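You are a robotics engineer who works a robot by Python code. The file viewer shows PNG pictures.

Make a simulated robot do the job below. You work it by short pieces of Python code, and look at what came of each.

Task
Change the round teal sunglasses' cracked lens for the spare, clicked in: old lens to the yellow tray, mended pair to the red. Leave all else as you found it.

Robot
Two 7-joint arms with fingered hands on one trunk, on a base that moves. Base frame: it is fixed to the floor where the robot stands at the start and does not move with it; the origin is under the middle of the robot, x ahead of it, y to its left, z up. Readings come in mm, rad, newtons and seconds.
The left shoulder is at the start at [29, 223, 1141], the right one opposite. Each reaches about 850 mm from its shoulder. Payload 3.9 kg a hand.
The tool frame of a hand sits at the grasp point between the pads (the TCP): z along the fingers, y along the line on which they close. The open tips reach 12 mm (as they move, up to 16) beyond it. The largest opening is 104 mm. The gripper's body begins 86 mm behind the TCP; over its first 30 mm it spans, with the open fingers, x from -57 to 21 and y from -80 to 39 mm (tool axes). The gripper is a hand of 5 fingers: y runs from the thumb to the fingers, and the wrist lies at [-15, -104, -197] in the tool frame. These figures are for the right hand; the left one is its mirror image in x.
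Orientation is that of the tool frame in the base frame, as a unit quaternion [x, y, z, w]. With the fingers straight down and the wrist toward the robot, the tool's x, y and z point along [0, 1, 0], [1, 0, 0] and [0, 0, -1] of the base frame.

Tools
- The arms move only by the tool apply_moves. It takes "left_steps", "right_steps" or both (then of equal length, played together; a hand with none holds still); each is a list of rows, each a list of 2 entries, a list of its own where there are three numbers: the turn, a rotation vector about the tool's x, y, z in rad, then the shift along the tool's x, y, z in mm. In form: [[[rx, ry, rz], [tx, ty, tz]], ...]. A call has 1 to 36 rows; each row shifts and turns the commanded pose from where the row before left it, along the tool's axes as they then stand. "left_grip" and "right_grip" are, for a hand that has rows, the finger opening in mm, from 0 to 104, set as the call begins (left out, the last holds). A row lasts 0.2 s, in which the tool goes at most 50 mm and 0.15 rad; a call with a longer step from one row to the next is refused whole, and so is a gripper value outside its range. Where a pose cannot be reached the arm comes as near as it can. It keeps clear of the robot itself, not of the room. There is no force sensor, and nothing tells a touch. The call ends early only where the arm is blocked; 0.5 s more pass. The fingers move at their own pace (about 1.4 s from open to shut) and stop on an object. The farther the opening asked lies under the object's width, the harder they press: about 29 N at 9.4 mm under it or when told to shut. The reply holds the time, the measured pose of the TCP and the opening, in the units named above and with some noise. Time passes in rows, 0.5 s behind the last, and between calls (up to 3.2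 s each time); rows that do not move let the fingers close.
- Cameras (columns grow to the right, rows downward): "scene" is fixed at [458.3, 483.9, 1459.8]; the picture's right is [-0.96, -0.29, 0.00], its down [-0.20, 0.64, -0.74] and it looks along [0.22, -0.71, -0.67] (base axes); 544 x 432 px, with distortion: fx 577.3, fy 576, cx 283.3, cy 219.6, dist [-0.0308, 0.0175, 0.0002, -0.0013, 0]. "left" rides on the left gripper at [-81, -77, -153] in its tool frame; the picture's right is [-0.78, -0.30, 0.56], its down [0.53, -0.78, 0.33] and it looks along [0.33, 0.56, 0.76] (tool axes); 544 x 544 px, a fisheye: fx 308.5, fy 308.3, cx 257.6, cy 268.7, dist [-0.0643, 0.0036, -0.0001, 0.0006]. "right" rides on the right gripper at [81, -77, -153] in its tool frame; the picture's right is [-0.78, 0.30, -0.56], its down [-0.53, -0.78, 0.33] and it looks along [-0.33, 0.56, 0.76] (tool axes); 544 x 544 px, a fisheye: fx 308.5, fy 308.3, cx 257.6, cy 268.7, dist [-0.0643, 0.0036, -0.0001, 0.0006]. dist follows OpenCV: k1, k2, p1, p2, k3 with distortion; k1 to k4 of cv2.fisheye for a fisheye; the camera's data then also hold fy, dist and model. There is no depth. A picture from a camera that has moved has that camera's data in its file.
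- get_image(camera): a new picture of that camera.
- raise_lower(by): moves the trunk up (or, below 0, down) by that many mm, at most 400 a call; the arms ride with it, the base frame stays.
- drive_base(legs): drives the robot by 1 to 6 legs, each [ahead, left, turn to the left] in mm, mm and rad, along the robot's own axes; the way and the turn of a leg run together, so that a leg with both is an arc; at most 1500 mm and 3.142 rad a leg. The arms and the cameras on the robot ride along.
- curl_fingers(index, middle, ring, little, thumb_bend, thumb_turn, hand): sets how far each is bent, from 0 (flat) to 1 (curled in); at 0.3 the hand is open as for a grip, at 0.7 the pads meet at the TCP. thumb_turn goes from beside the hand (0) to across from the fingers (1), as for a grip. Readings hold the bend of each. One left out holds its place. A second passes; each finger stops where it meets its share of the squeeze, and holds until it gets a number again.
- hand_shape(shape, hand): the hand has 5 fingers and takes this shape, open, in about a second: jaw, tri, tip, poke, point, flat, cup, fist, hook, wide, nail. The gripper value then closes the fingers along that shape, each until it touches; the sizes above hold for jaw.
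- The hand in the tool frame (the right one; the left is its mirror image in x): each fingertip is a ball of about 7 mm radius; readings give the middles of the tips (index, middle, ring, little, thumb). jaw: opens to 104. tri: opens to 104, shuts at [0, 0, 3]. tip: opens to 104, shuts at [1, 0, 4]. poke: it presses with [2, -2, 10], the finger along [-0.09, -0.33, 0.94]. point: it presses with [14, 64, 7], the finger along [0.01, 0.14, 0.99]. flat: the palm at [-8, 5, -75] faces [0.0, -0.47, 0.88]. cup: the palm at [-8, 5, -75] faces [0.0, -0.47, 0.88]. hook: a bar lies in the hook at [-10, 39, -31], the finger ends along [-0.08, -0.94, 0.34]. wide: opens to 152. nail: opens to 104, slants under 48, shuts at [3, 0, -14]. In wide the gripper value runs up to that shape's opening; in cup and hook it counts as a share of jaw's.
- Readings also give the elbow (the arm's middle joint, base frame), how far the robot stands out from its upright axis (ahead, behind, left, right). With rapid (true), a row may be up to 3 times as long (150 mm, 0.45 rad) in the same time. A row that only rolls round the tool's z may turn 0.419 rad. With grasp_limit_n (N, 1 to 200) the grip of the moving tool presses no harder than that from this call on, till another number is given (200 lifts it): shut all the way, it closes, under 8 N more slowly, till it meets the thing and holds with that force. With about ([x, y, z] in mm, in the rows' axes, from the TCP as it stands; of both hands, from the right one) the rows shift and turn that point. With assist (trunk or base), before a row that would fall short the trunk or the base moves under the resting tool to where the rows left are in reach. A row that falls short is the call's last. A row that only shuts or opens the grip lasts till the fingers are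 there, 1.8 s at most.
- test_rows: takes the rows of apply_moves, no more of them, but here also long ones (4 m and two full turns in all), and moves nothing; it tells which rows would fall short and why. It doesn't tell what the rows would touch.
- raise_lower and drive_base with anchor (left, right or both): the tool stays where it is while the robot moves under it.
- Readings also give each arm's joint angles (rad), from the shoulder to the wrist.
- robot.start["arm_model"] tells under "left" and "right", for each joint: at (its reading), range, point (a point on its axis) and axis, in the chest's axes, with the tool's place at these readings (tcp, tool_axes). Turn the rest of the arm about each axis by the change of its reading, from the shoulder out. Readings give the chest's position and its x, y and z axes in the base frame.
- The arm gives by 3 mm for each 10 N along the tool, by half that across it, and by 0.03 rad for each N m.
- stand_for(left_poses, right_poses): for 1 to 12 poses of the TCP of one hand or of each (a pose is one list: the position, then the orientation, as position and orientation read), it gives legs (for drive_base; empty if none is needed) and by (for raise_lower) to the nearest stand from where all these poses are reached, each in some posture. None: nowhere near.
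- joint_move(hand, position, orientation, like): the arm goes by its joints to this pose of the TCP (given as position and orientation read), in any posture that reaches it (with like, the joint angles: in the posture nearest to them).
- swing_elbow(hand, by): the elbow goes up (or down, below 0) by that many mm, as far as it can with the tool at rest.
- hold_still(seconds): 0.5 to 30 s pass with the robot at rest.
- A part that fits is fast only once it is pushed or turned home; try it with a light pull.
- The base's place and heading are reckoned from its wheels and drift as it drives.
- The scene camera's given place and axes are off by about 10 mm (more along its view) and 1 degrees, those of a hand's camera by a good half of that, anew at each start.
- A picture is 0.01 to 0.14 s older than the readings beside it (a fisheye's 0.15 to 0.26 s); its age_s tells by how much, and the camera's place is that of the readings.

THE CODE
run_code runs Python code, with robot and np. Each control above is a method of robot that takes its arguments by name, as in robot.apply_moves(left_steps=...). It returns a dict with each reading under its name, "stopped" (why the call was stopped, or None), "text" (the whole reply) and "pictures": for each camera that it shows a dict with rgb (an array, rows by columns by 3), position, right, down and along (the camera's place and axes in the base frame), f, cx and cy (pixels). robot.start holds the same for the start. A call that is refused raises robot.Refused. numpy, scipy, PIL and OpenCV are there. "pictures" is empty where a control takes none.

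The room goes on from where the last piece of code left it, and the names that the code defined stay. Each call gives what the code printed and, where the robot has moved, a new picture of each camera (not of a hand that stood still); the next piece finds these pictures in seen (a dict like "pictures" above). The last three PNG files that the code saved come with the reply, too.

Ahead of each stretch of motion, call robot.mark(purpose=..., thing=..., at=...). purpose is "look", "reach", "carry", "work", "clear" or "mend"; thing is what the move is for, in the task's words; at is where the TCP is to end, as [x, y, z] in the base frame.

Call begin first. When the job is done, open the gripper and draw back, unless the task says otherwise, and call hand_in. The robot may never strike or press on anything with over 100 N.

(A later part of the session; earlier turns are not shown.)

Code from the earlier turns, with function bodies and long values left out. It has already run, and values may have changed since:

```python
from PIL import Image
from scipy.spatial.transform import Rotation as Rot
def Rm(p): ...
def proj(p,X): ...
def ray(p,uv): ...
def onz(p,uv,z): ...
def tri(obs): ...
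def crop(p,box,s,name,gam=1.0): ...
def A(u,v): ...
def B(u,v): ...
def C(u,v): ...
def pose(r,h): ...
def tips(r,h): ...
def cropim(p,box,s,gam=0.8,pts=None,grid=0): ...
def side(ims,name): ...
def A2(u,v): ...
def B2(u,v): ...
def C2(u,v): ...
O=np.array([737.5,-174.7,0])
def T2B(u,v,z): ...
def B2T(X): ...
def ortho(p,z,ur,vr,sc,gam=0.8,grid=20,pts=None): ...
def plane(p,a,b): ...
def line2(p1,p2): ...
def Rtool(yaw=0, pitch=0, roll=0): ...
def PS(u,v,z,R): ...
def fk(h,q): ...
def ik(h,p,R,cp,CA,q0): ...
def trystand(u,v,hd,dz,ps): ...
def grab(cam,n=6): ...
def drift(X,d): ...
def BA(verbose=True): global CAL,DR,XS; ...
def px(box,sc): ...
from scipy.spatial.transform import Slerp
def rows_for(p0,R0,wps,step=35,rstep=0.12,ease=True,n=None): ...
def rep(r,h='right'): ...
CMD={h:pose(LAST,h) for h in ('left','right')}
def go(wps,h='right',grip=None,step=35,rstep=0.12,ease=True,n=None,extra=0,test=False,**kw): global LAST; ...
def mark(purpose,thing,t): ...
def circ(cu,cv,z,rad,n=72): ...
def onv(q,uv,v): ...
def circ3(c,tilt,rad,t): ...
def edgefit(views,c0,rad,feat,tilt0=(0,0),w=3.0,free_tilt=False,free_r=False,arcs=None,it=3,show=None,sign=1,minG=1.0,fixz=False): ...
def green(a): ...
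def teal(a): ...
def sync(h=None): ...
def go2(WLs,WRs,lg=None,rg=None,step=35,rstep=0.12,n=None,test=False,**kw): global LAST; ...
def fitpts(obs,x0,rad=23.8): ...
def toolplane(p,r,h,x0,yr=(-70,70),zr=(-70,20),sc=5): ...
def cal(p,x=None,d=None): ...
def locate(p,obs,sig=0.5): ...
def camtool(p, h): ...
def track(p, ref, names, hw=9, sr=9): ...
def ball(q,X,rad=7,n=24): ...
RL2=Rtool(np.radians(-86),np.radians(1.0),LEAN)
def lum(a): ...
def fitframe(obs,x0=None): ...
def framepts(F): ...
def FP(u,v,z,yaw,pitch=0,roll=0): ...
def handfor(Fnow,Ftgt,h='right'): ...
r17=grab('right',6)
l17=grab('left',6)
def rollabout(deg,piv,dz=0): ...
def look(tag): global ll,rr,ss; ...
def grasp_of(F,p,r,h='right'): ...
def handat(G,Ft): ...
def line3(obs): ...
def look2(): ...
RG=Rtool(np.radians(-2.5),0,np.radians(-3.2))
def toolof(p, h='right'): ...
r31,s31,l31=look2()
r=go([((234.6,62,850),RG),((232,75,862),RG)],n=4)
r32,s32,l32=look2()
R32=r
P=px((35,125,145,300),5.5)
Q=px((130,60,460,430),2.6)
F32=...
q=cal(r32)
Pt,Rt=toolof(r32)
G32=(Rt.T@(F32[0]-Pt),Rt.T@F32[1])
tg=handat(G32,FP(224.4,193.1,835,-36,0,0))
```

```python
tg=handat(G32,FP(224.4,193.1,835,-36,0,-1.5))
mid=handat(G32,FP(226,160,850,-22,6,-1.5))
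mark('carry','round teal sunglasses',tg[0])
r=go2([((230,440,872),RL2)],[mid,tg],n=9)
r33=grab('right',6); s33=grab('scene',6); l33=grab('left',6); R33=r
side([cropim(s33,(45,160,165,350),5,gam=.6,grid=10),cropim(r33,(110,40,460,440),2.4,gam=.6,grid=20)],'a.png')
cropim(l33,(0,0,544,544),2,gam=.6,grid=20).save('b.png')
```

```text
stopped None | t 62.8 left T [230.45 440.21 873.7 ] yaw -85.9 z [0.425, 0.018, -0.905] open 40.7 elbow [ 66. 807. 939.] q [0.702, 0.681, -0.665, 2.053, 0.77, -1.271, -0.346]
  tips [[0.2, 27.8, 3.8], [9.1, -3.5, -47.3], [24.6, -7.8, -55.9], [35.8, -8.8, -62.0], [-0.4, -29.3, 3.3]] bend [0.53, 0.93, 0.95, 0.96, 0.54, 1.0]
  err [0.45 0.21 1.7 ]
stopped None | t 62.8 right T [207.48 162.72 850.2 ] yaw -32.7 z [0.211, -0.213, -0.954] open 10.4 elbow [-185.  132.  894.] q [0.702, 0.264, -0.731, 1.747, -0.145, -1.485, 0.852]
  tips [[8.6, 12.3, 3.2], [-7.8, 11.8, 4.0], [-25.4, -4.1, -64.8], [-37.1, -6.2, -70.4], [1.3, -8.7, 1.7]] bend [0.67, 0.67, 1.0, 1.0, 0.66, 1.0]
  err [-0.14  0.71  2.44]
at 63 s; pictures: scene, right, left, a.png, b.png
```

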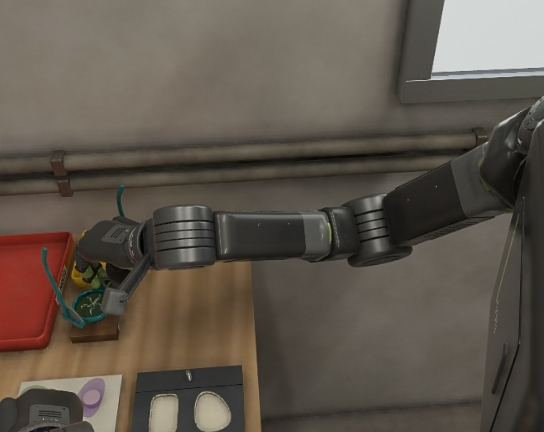

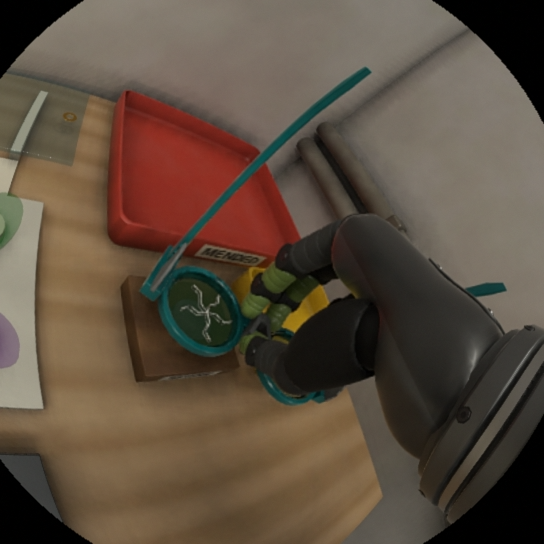

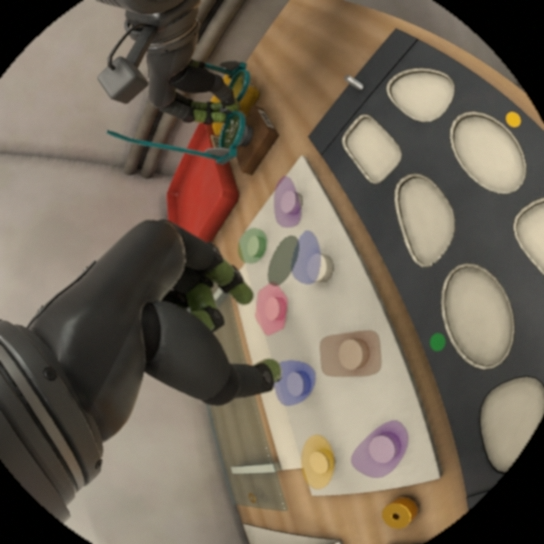

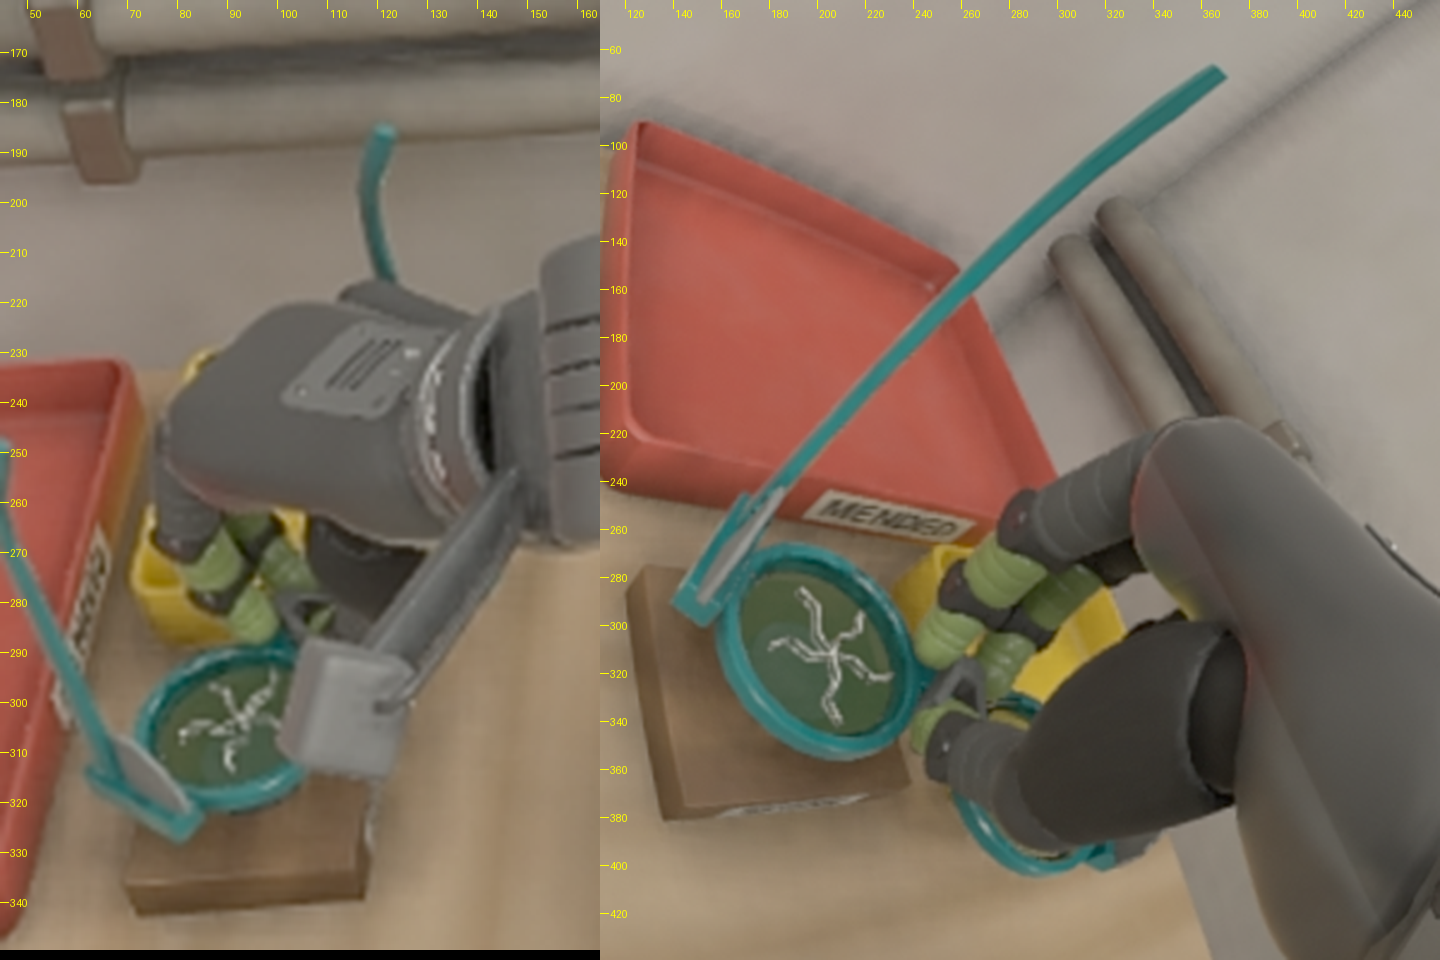

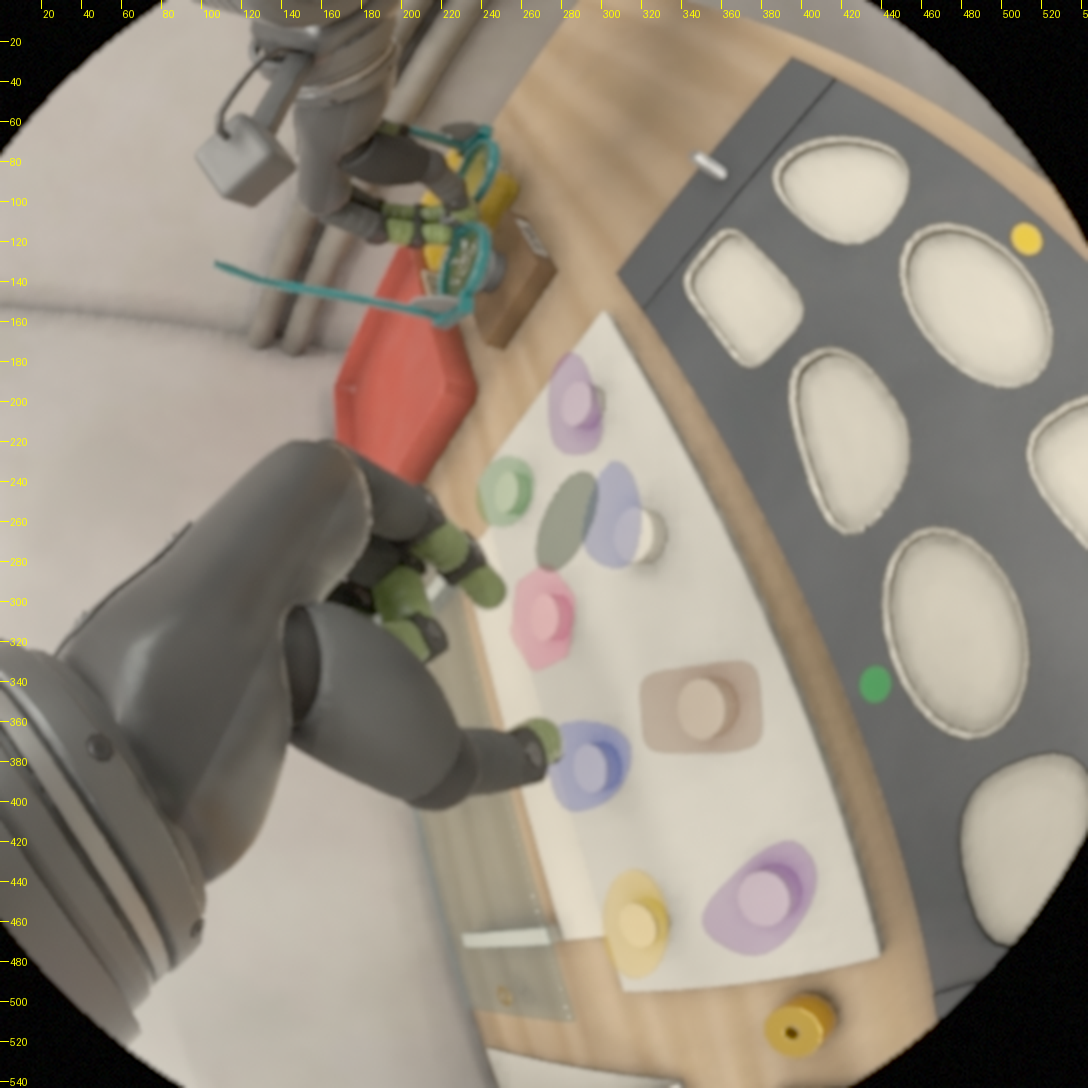

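```python
o=track(r33,r17,['sheet1','sheet2','blockc_low','blockc','glassc','knob','mat1','redtopL']); print(o); locate(r33,o)
o=track(l33,l17,['sheet1','pegG','pegP','pegPink','pegB','blockc_low','blockc','mat1','mat2']); print(o); locate(l33,o)
P=px((45,160,165,350),5); Q=px((110,40,460,440),2.4)
F33=fitframe([(s33,'tipR',P(385,131)),(r33,'tipL',Q(1219-600,72)),(r33,'crack',Q(832-600,657)),(r33,'nose',Q(968-600,670)),(s33,'crack',P(238,718)),(l33,'tipL',np.array([108.3,131.5]))],np.r_[224,193,836,0,0,-.5])
x=edgefit([r33],np.r_[B2T(F33[0])[:2],B2T(F33[0])[2]+3.2],28.3,teal,fixz=True)
ps=circ(224.4,193.1,823.8,14,24)
side([cropim(r33,(110,230,340,420),3.5,gam=.5,pts=proj(cal(r33),np.r_[framepts(F33),ps,list(XS.values())])),cropim(s33,(40,240,140,350),5,gam=.5,pts=proj(cal(s33),np.r_[framepts(F33),ps,list(XS.values())])),cropim(l33,(195,50,285,180),5,gam=.6,pts=proj(cal(l33),np.r_[framepts(F33),ps,list(XS.values())]))],'a.png')
Pt,Rt=toolof(r33); print(B2T(Pt),B2T(camtool(r33,'right')(Pt)))
```

```text
{'sheet2': array([ 44.14, 202.15]), 'blockc_low': array([135.52, 381.44]), 'glassc': array([ 71.92, 163.37]), 'mat1': array([ 25.34, 445.78]), 'redtopL': array([126.31, 222.51])}
fix [-0.61  0.58  0.55] [1.03 1.63 0.01] rms 2.87
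{'sheet1': array([302.09, 154.26]), 'pegP': array([287.71, 202.07]), 'pegB': array([316.27, 265.59]), 'blockc_low': array([279.02, 135.08]), 'blockc': array([269.78, 132.31]), 'mat1': array([308.19, 136.58]), 'mat2': array([397.25,  28.89])}
fix [0.18 0.15 0.  ] [ 0.14  1.98 -0.13] rms 0.47
frame at [224.4 194.5 836.5] yaw,pitch(fwd),roll(left up) [-35.66   0.88  -1.35] res [-0.5  0.5 -0.3  0.2 -0.2 -1.   0.4  0.4  1.4  0.2 -1.3 -2.2]
circle [223.93 196.17 839.7 ] tilt [0. 0.] r 28.3 n [61] med 0.47
[207.83 163.11 849.61] [208.42 163.21 849.23]
at 63 s; pictures: a.png
```

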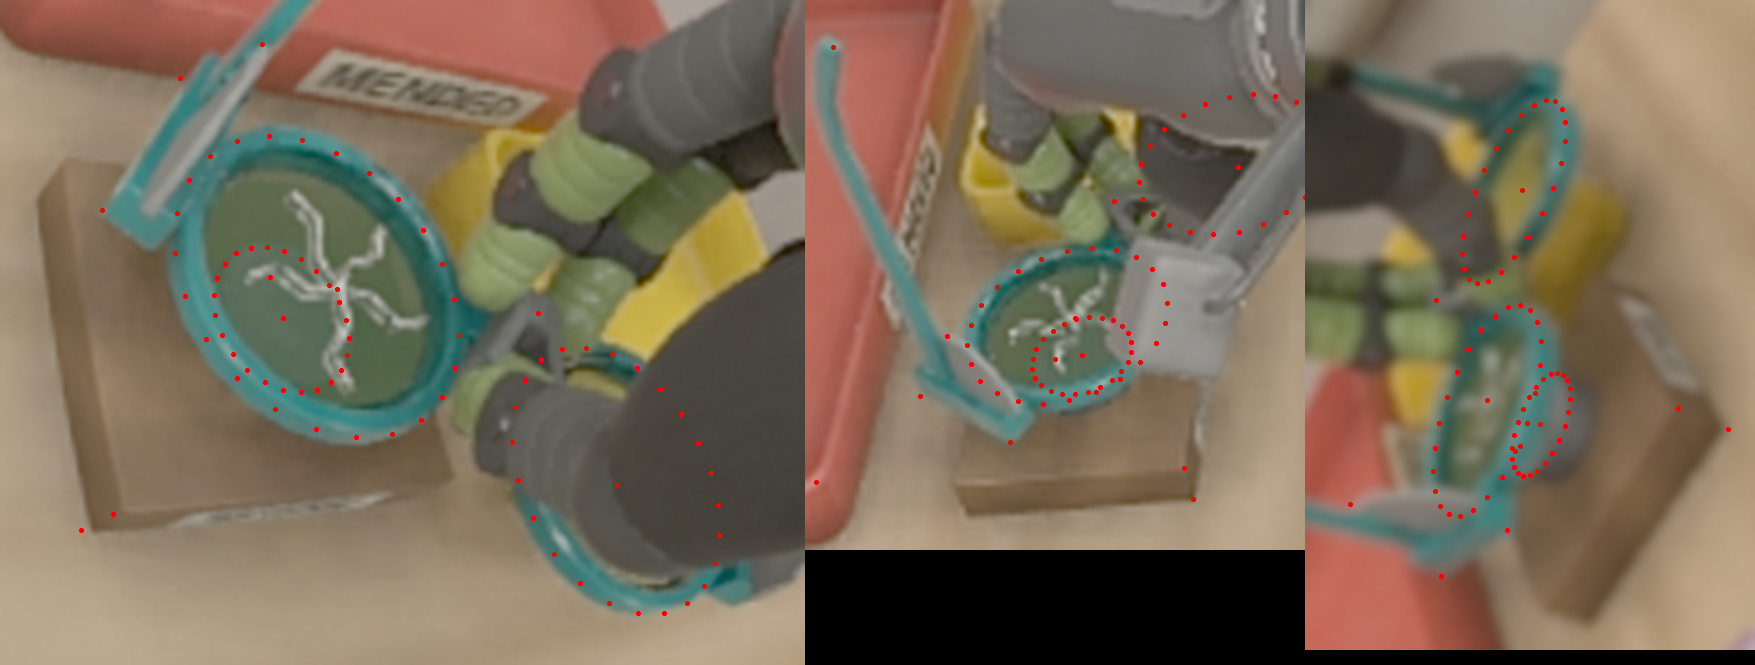

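```python
r33.pop('fix',None)
def enh(im,lo=2,hi=98):
    a=np.array(im).astype(float); l,h=np.percentile(a,[lo,hi]); return Image.fromarray(np.clip((a-l)/(h-l)*255,0,255).astype(np.uint8))
def ortho2(p,z,ur,vr,sc,lo,hi,pts=None):
    q=dict(p); q['f32']=np.clip((p['f32']-lo)/(hi-lo)*255,0,255).astype(np.float32); return ortho(q,z,ur,vr,sc,gam=1,grid=10,pts=pts)
print(r33['f32'][315:325,190:200].mean((0,1)),r33['f32'][290:296,205:212].mean((0,1)))
side([ortho2(r33,823.8,(185,265),(150,235),7,15,75),ortho(r33,813.8,(185,265),(150,235),7,gam=.6,grid=10),ortho(r33,839.5,(185,265),(150,235),7,gam=.6,grid=10)],'a.png')
x=edgefit([r33],np.r_[224.4,194,839.5],28.3,teal,fixz=True)
```

```text
[34.3  48.01 32.82] [38.04 45.53 24.26]
circle [224.03 195.32 839.5 ] tilt [0. 0.] r 28.3 n [62] med 0.42
at 63 s; pictures: a.png
```

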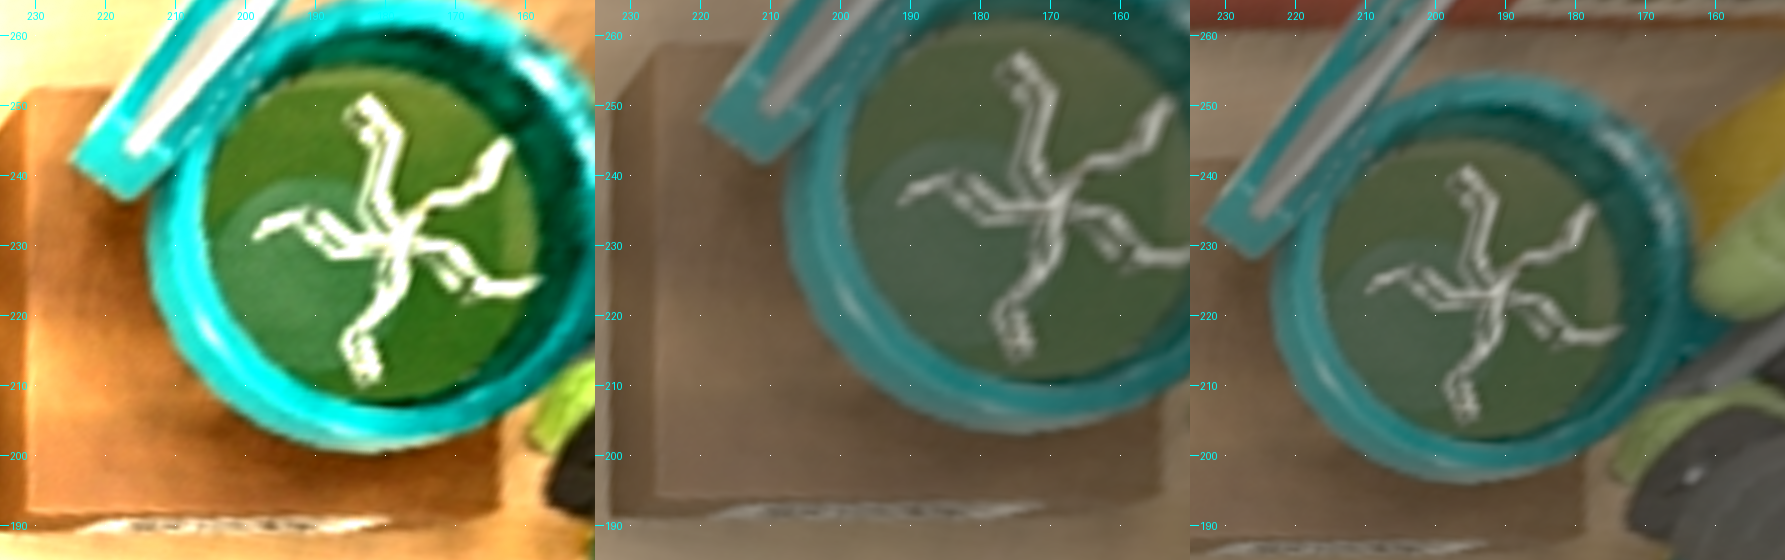

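```python
c=B2T(CMD['right'][0]); Rc=CMD['right'][1]
t1=(c[0]+0.6,c[1]-2.6,c[2]-11.3)
mark('carry','round teal sunglasses',t1)
r=go([((t1[0],t1[1],c[2]-5),Rc),(t1,Rc)],n=4)
r34=grab('right',5); s34=grab('scene',5); l34=grab('left',5); l34['fix']=l33['fix']; R34=r
side([ortho2(r34,823.8,(185,265),(150,235),7,15,75),cropim(s34,(40,240,140,350),5,gam=.5),cropim(l34,(195,50,285,180),5,gam=.6)],'a.png')
```

```text
stopped None | t 64.0 right T [207.19 160.78 839.  ] yaw -32.8 z [0.21, -0.218, -0.953] open 10.8 elbow [-190.  136.  889.] q [0.688, 0.267, -0.735, 1.726, -0.157, -1.45, 0.862]
  tips [[8.6, 12.3, 3.2], [-8.0, 10.5, 3.5], [-25.4, -4.1, -64.8], [-37.1, -6.2, -70.4], [1.3, -8.7, 1.7]] bend [0.67, 0.67, 1.0, 1.0, 0.66, 1.0]
  err [-1.03  1.37  2.54] rot [-0.32 -0.19  0.14]
at 64 s; pictures: scene, right, a.png
```

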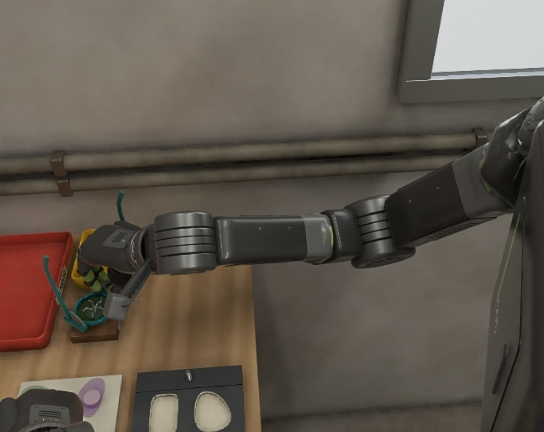

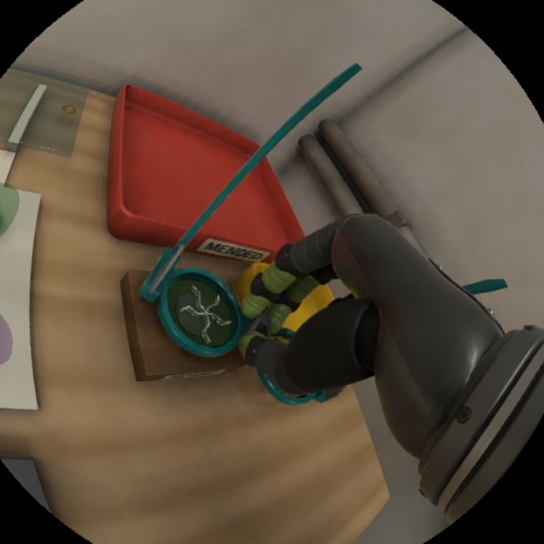

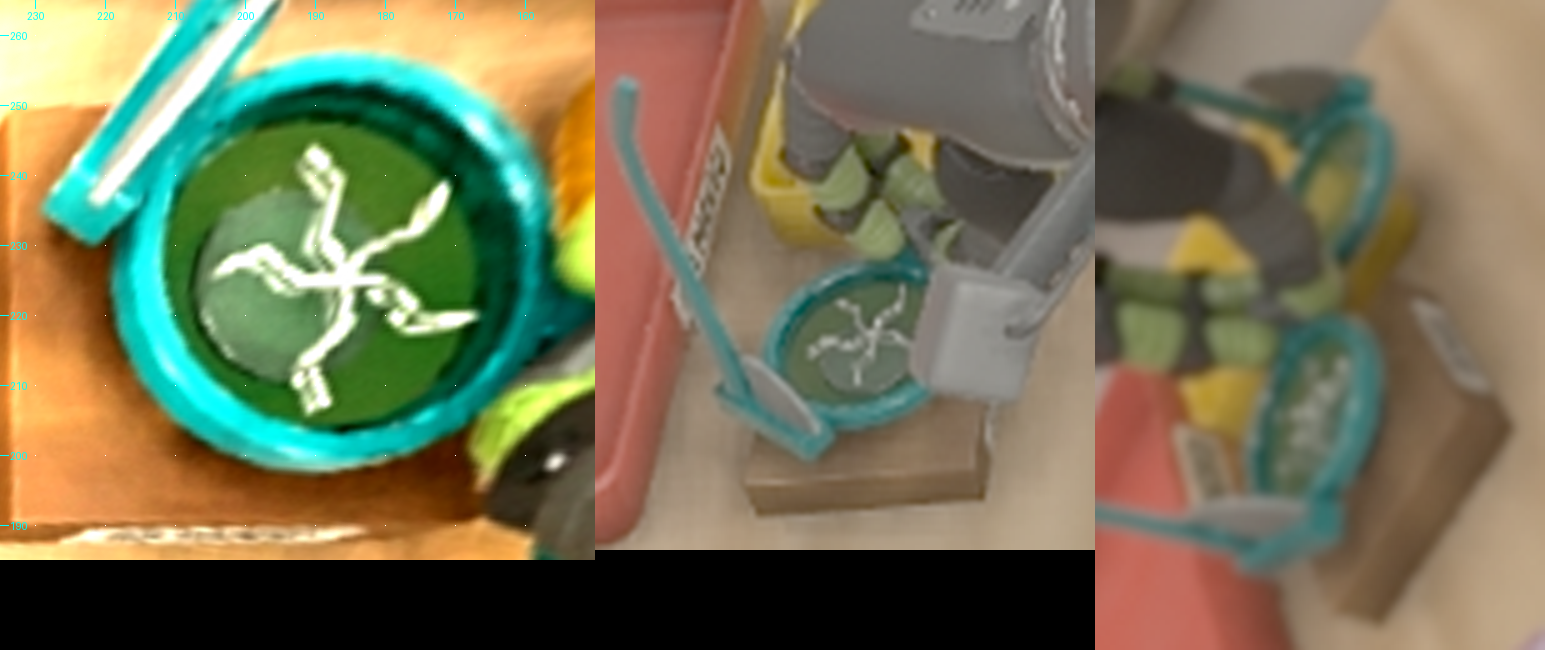

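```python
c=B2T(CMD['right'][0]); Rc=CMD['right'][1]
mark('reach','round teal sunglasses',(225,192,851))
r=robot.apply_moves(right_steps=[[[0,0,0],[0,0,0]]]*2,right_grip=32); LAST=r; rep(r)
RQ=Rtool(np.radians(-40),0,0)
Rm_=Slerp([0,1],Rot.from_matrix([Rc,RQ]))(0.45).as_matrix()
r=go([((c[0]+1.5,c[1]+2,c[2]+16),Rm_),((224.8,191.5,849),RQ)],grip=42.5,n=6,grasp_limit_n=200)
r35=grab('right',6); s35=grab('scene',6); l35=grab('left',6); l35['fix']=l33['fix']; R35=r
side([ortho2(r35,823.8,(185,265),(150,235),7,15,110),cropim(s35,(30,170,140,350),4.5,gam=.5,grid=10),cropim(l35,(100,50,285,180),4,gam=.6,grid=10)],'a.png')
```

```text
stopped None | t 65.6 right T [207.74 161.3  837.8 ] yaw -32.6 z [0.213, -0.214, -0.953] open 35.0 elbow [-190.  136.  889.] q [0.686, 0.267, -0.735, 1.724, -0.155, -1.45, 0.864]
  tips [[8.9, 24.0, 4.8], [-8.8, 22.7, 3.7], [-25.0, -6.5, -55.4], [-35.5, -8.6, -61.9], [-0.3, -27.8, 3.0]] bend [0.57, 0.58, 0.95, 0.96, 0.55, 1.0]
stopped None | t 67.5 right T [225.54 190.89 850.  ] yaw -40.0 z [-0.001, -0.006, -1.0] open 42.6 elbow [-127.  158.  926.] q [0.866, 0.126, -0.688, 1.513, 0.063, -1.681, 0.897]
  tips [[9.9, 28.6, 3.5], [-8.0, 28.3, 4.0], [-25.0, -6.5, -55.4], [-35.5, -8.6, -61.9], [-0.1, -28.8, 3.5]] bend [0.53, 0.54, 0.95, 0.96, 0.53, 1.0]
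  err [ 0.74 -0.61  1.  ] rot [-0.34 -0.11 -0.03]
at 69 s; pictures: scene, right, a.png
```

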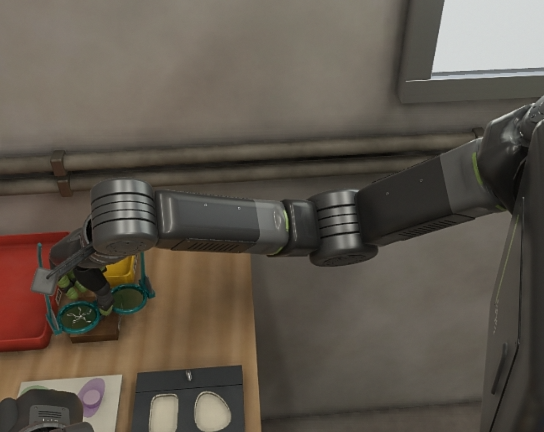

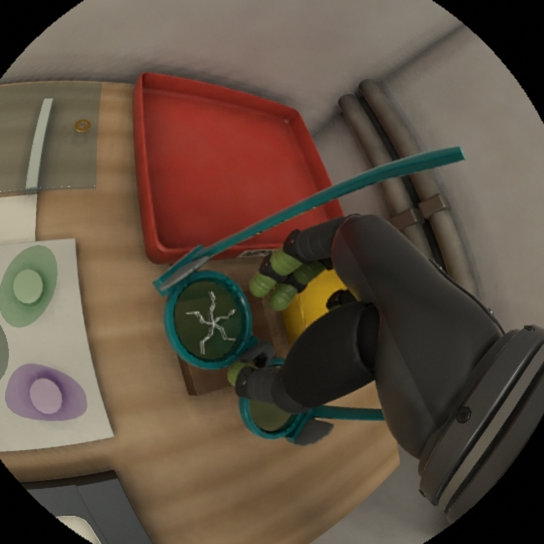

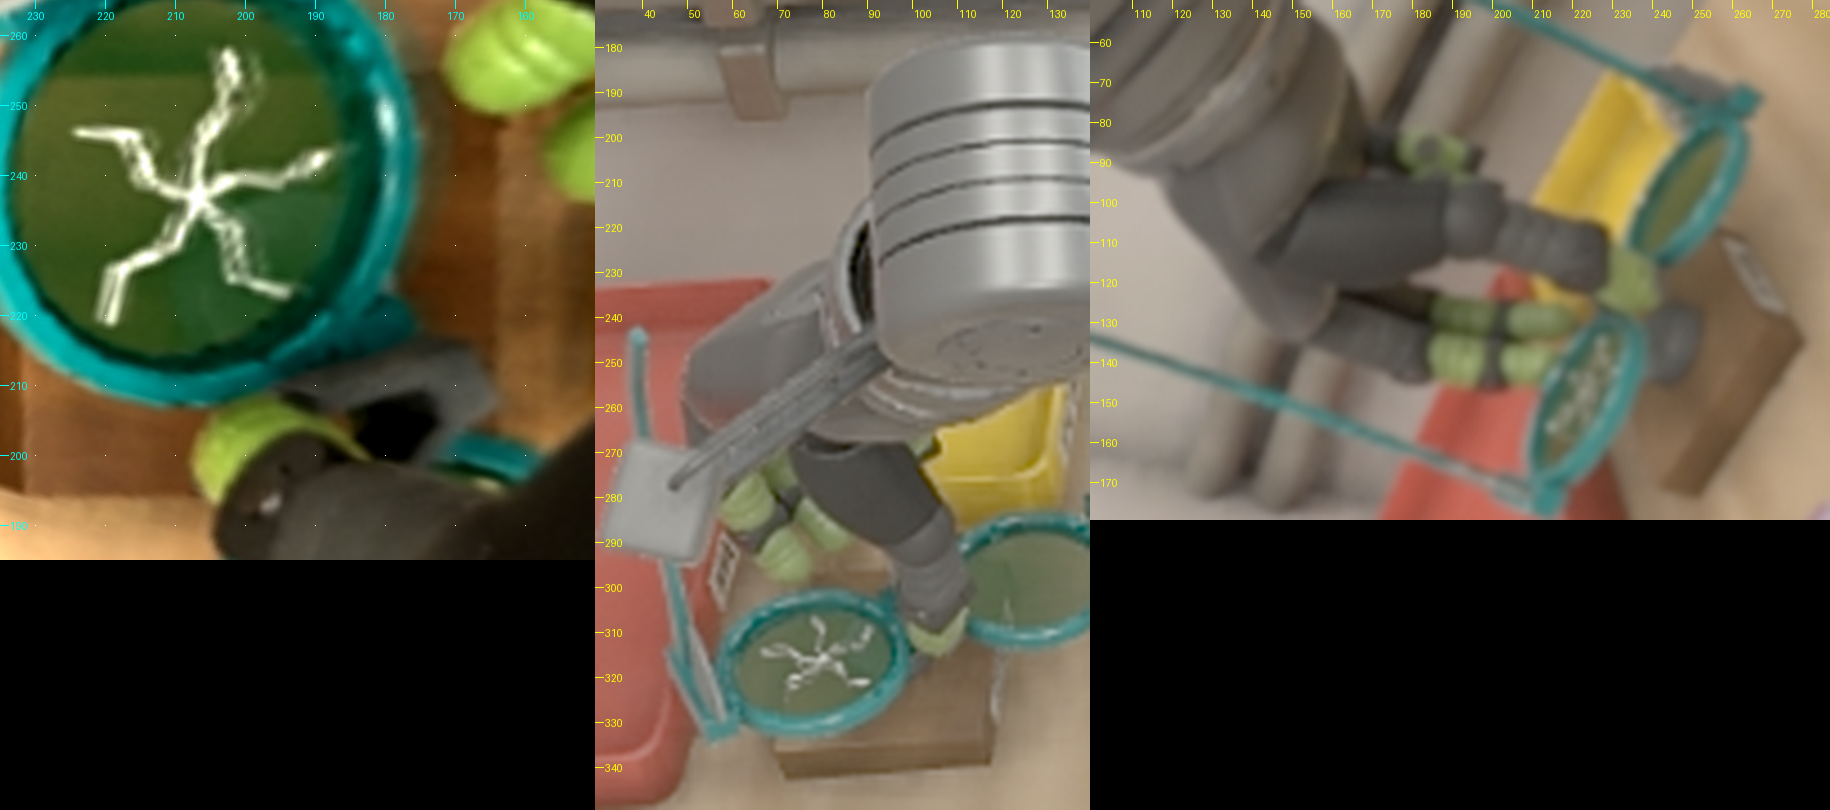

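```python
r35=grab('right',6); s35=grab('scene',6); l35=grab('left',6); l35['fix']=l33['fix']
side([cropim(r35,(130,220,400,460),4,gam=.5,grid=10),cropim(s35,(30,230,170,350),5.5,gam=.5,grid=10)],'a.png')
side([cropim(l35,(90,10,300,200),5,gam=.6,grid=10),cropim(r35,(330,120,500,200),4,gam=.5,grid=10)],'b.png')
print(robot.get_image(camera='scene')['text'])
```

```text
taken
at 69 s; pictures: a.png, b.png
```

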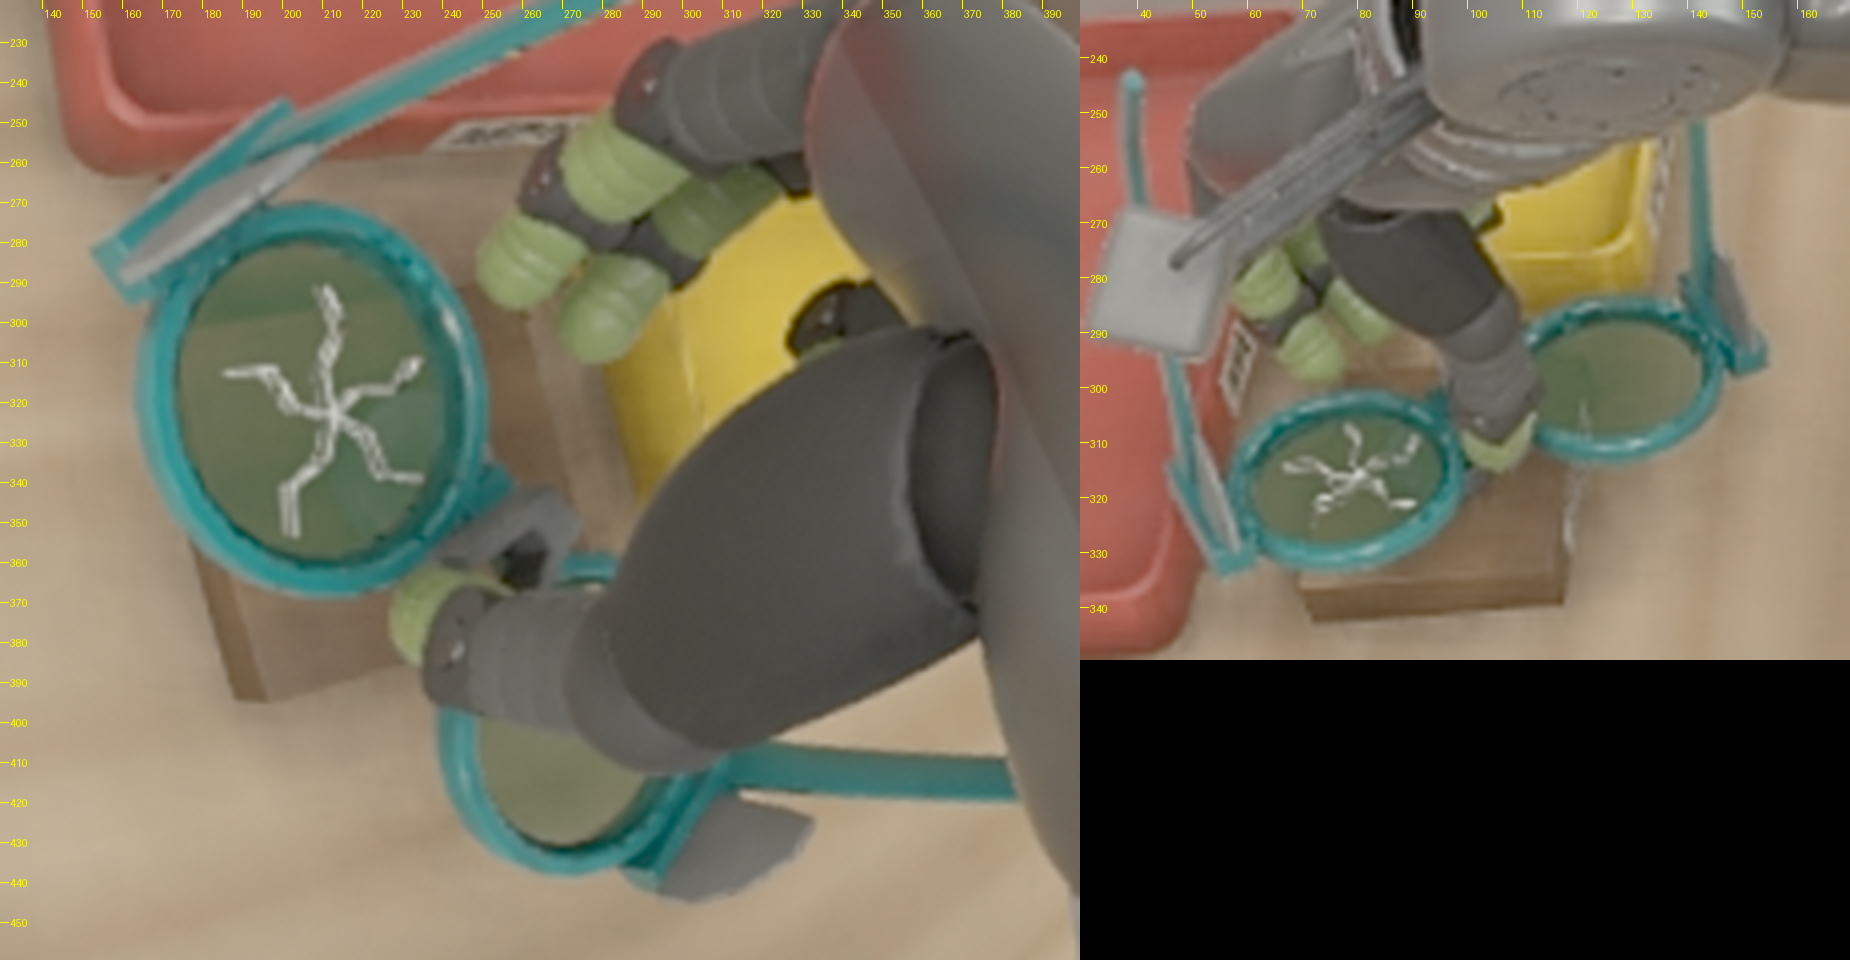

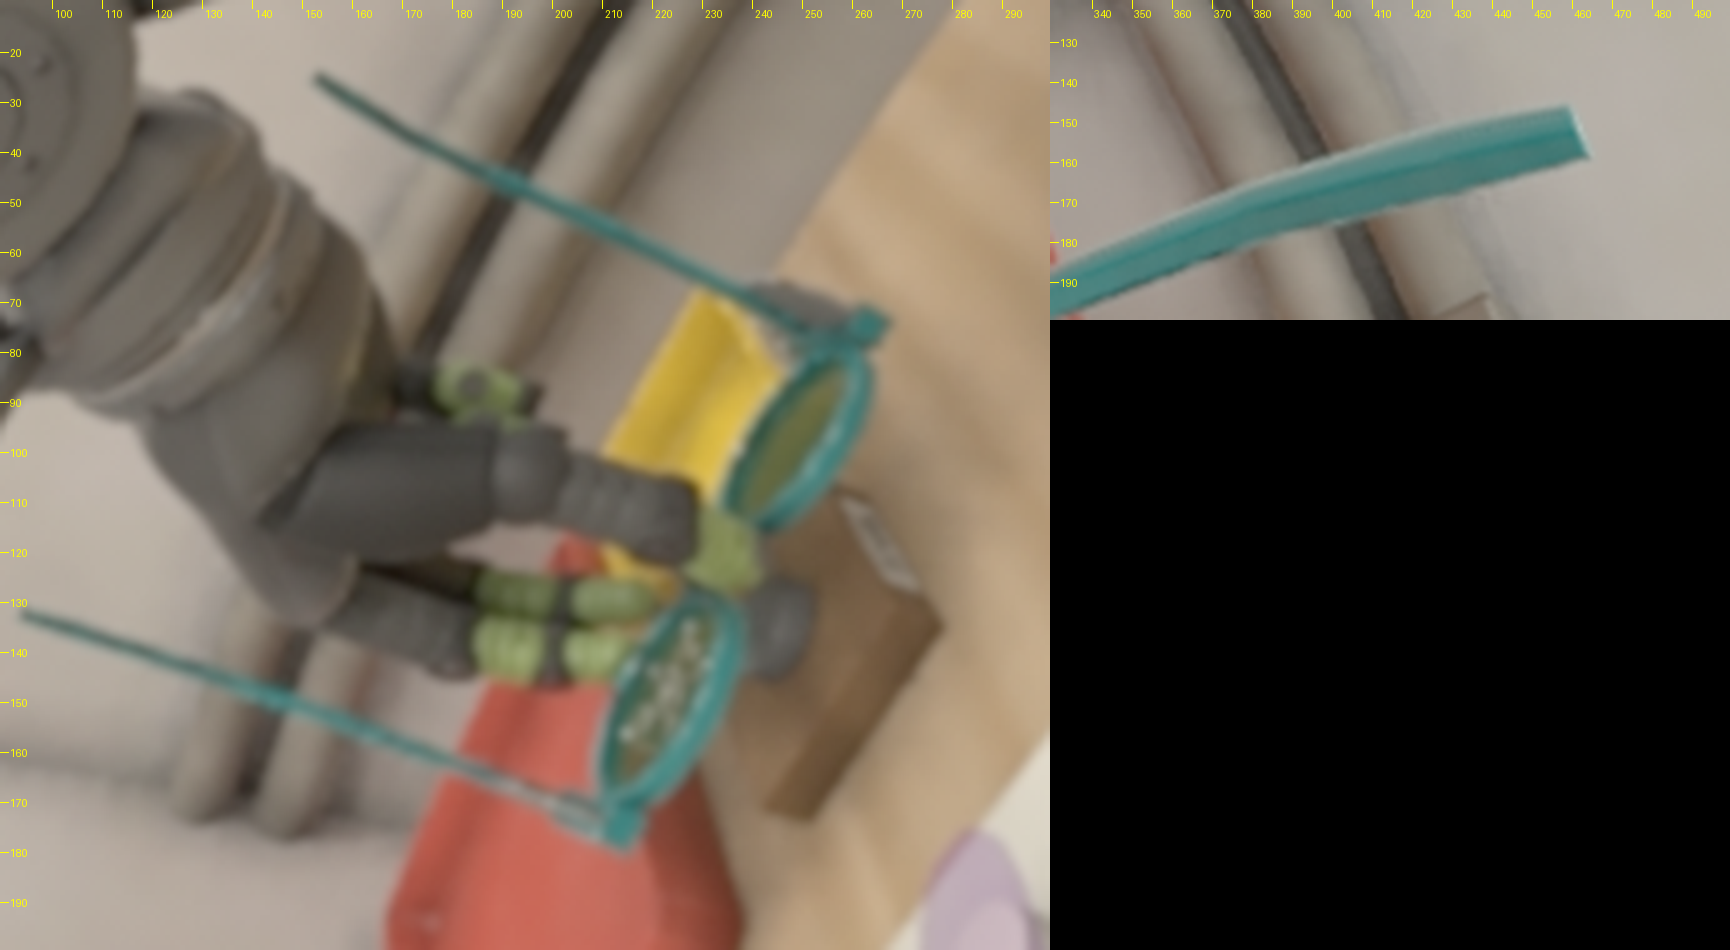

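```python
P=px((30,230,170,350),5.5); Q=px((130,220,400,460),4); L=px((90,10,300,200),5); Q2=px((330,120,500,200),4)
F35=fitframe([(s35,'tipL',P(1133-1080,80)),(r35,'tipL',Q2(1579-1050,132)),(r35,'crack',Q(335,415)),(r35,'nose',Q(548,512)),(s35,'crack',P(1358-1080,475)),(l35,'tipL',L(22,615)),(l35,'tipR',L(317,77)),(l35,'crack',L(667,697))],np.r_[236,222,838,0,0,-1.0])
side([cropim(r35,(130,220,400,460),3,gam=.5,pts=proj(cal(r35),framepts(F35))),cropim(s35,(30,230,170,350),4,gam=.5,pts=proj(cal(s35),framepts(F35))),cropim(l35,(190,50,290,200),4.5,gam=.6,pts=proj(cal(l35),np.r_[framepts(F35),circ(224.4,193.1,823.8,14,24)]))],'a.png')
Pt,Rt=toolof(r35)
for nm,t in zip(['index','middle','thumb'],np.array(R35['right_fingertips'])[[0,1,4]]):
    X=Pt+Rt@t; print(nm,B2T(X),'in frame',F35[1].T@(X-F35[0]))
print('post in frame',F35[1].T@(T2B(224.4,193.1,823.8)-F35[0]))
for F,r_,R_ in [(F32,r32,R32),(F33,r33,R33)]:
    Pt,Rt=toolof(r_)
    for nm,t in zip(['index','middle','thumb'],np.array(R_['right_fingertips'])[[0,1,4]]):
        X=Pt+Rt@t; print(nm,'in frame',F[1].T@(X-F[0]))
```

```text
frame at [237.3  221.94 845.27] yaw,pitch(fwd),roll(left up) [-57.6    0.79   8.36] res [ 0.9  0.8  0.2 -0.7 -1.1 -0.8  1.   0.3  0.2  0.   1.2 -1.6  0.6  0.4  1.2 -1.8]
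index [253.32 180.42 846.39] in frame [43.63 -8.38  2.97]
middle [241.59 166.89 845.96] in frame [ 48.76 -25.4    5.11]
thumb [202.92 209.65 846.07] in frame [ -8.05 -35.14   5.85]
post in frame [ 17.73 -29.15 -17.18]
index in frame [ 17.1  -26.3   12.07]
middle in frame [ 17.4  -42.72  11.74]
thumb in frame [ -3.16 -34.45   7.63]
index in frame [ 17.06 -26.46  12.8 ]
middle in frame [ 17.32 -42.89  12.5 ]
thumb in frame [ -3.14 -34.55   7.99]
at 69 s; pictures: a.png
```

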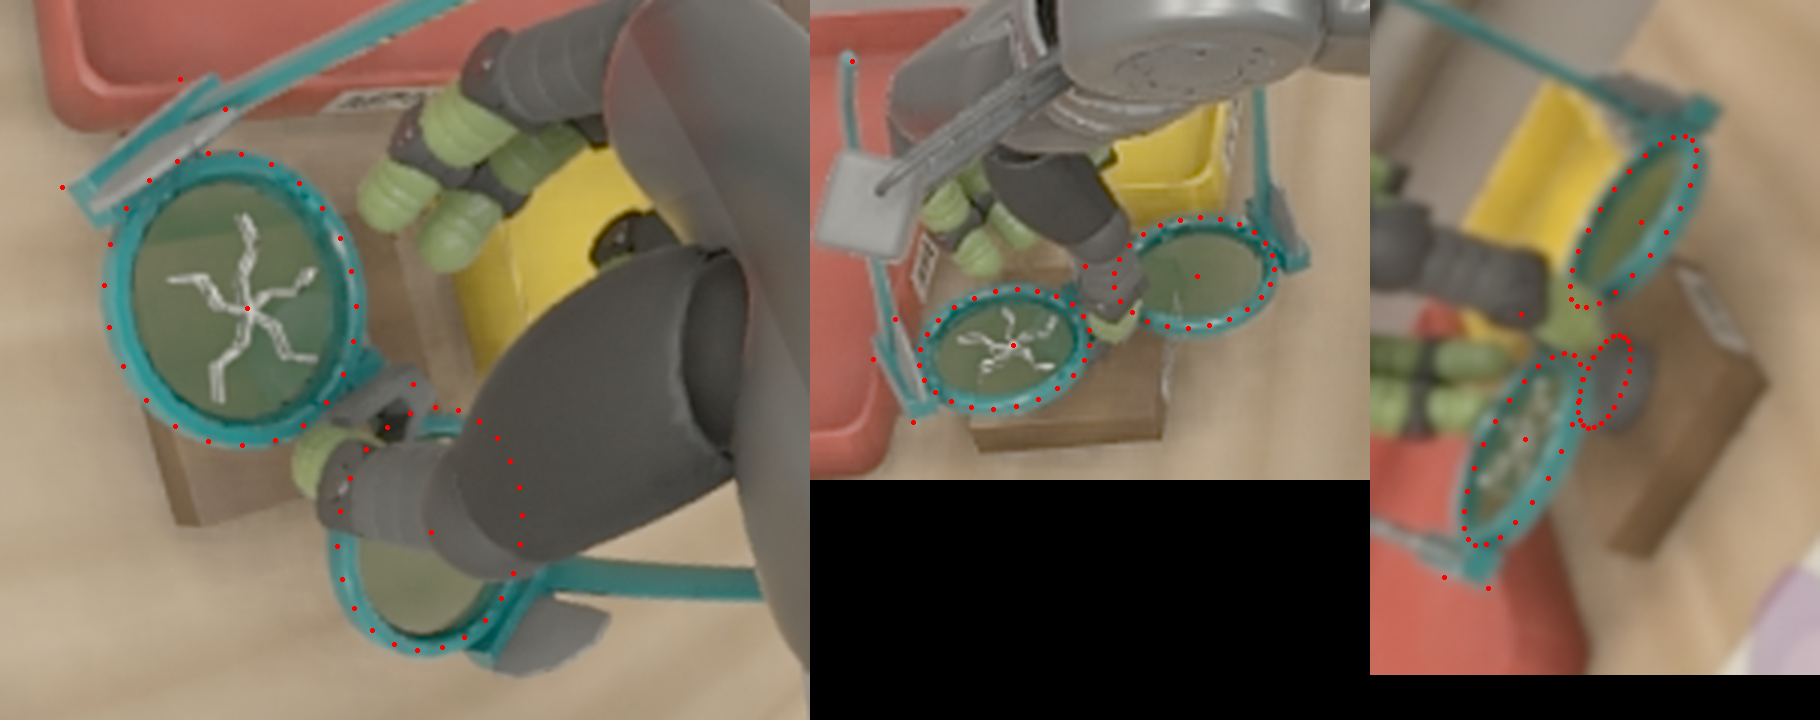

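```python
Pt,Rt=toolof(r35); G35=(Rt.T@(F35[0]-Pt),Rt.T@F35[1])
mid=handat(G35,FP(229,203,838,-40,0,2.5)); tg=handat(G35,FP(224.4,193.1,827.5,-23,0,-2))
print(tg[0])
mark('mend','round teal sunglasses',tg[0])
r=go([mid,tg],n=8)
r36=grab('right',5); s36=grab('scene',5); l36=grab('left',5); l36['fix']=l33['fix']; R36=r
side([cropim(r36,(130,120,480,460),2.6,gam=.5,grid=20),cropim(s36,(30,150,170,350),4.5,gam=.5,grid=10)],'a.png')
side([cropim(l36,(90,10,300,200),4.5,gam=.6,grid=10),ortho2(r36,823.8,(185,265),(150,235),7,15,110)],'b.png')
```

```text
[232.19 162.08 836.98]
stopped None | t 71.0 right T [232.4  162.49 839.2 ] yaw -5.5 z [-0.049, -0.175, -0.983] open 40.7 elbow [-141.  111.  945.] q [0.925, 0.276, -0.75, 1.466, 0.386, -1.429, 0.316]
  tips [[9.9, 28.6, 3.5], [-8.0, 28.3, 4.0], [-25.0, -6.5, -55.4], [-35.5, -8.6, -61.9], [0.5, -29.0, 3.7]] bend [0.53, 0.54, 0.95, 0.96, 0.56, 1.0]
  err [0.21 0.41 2.22] rot [ 0.09 -0.14 -0.01]
at 71 s; pictures: scene, right, a.png, b.png
```

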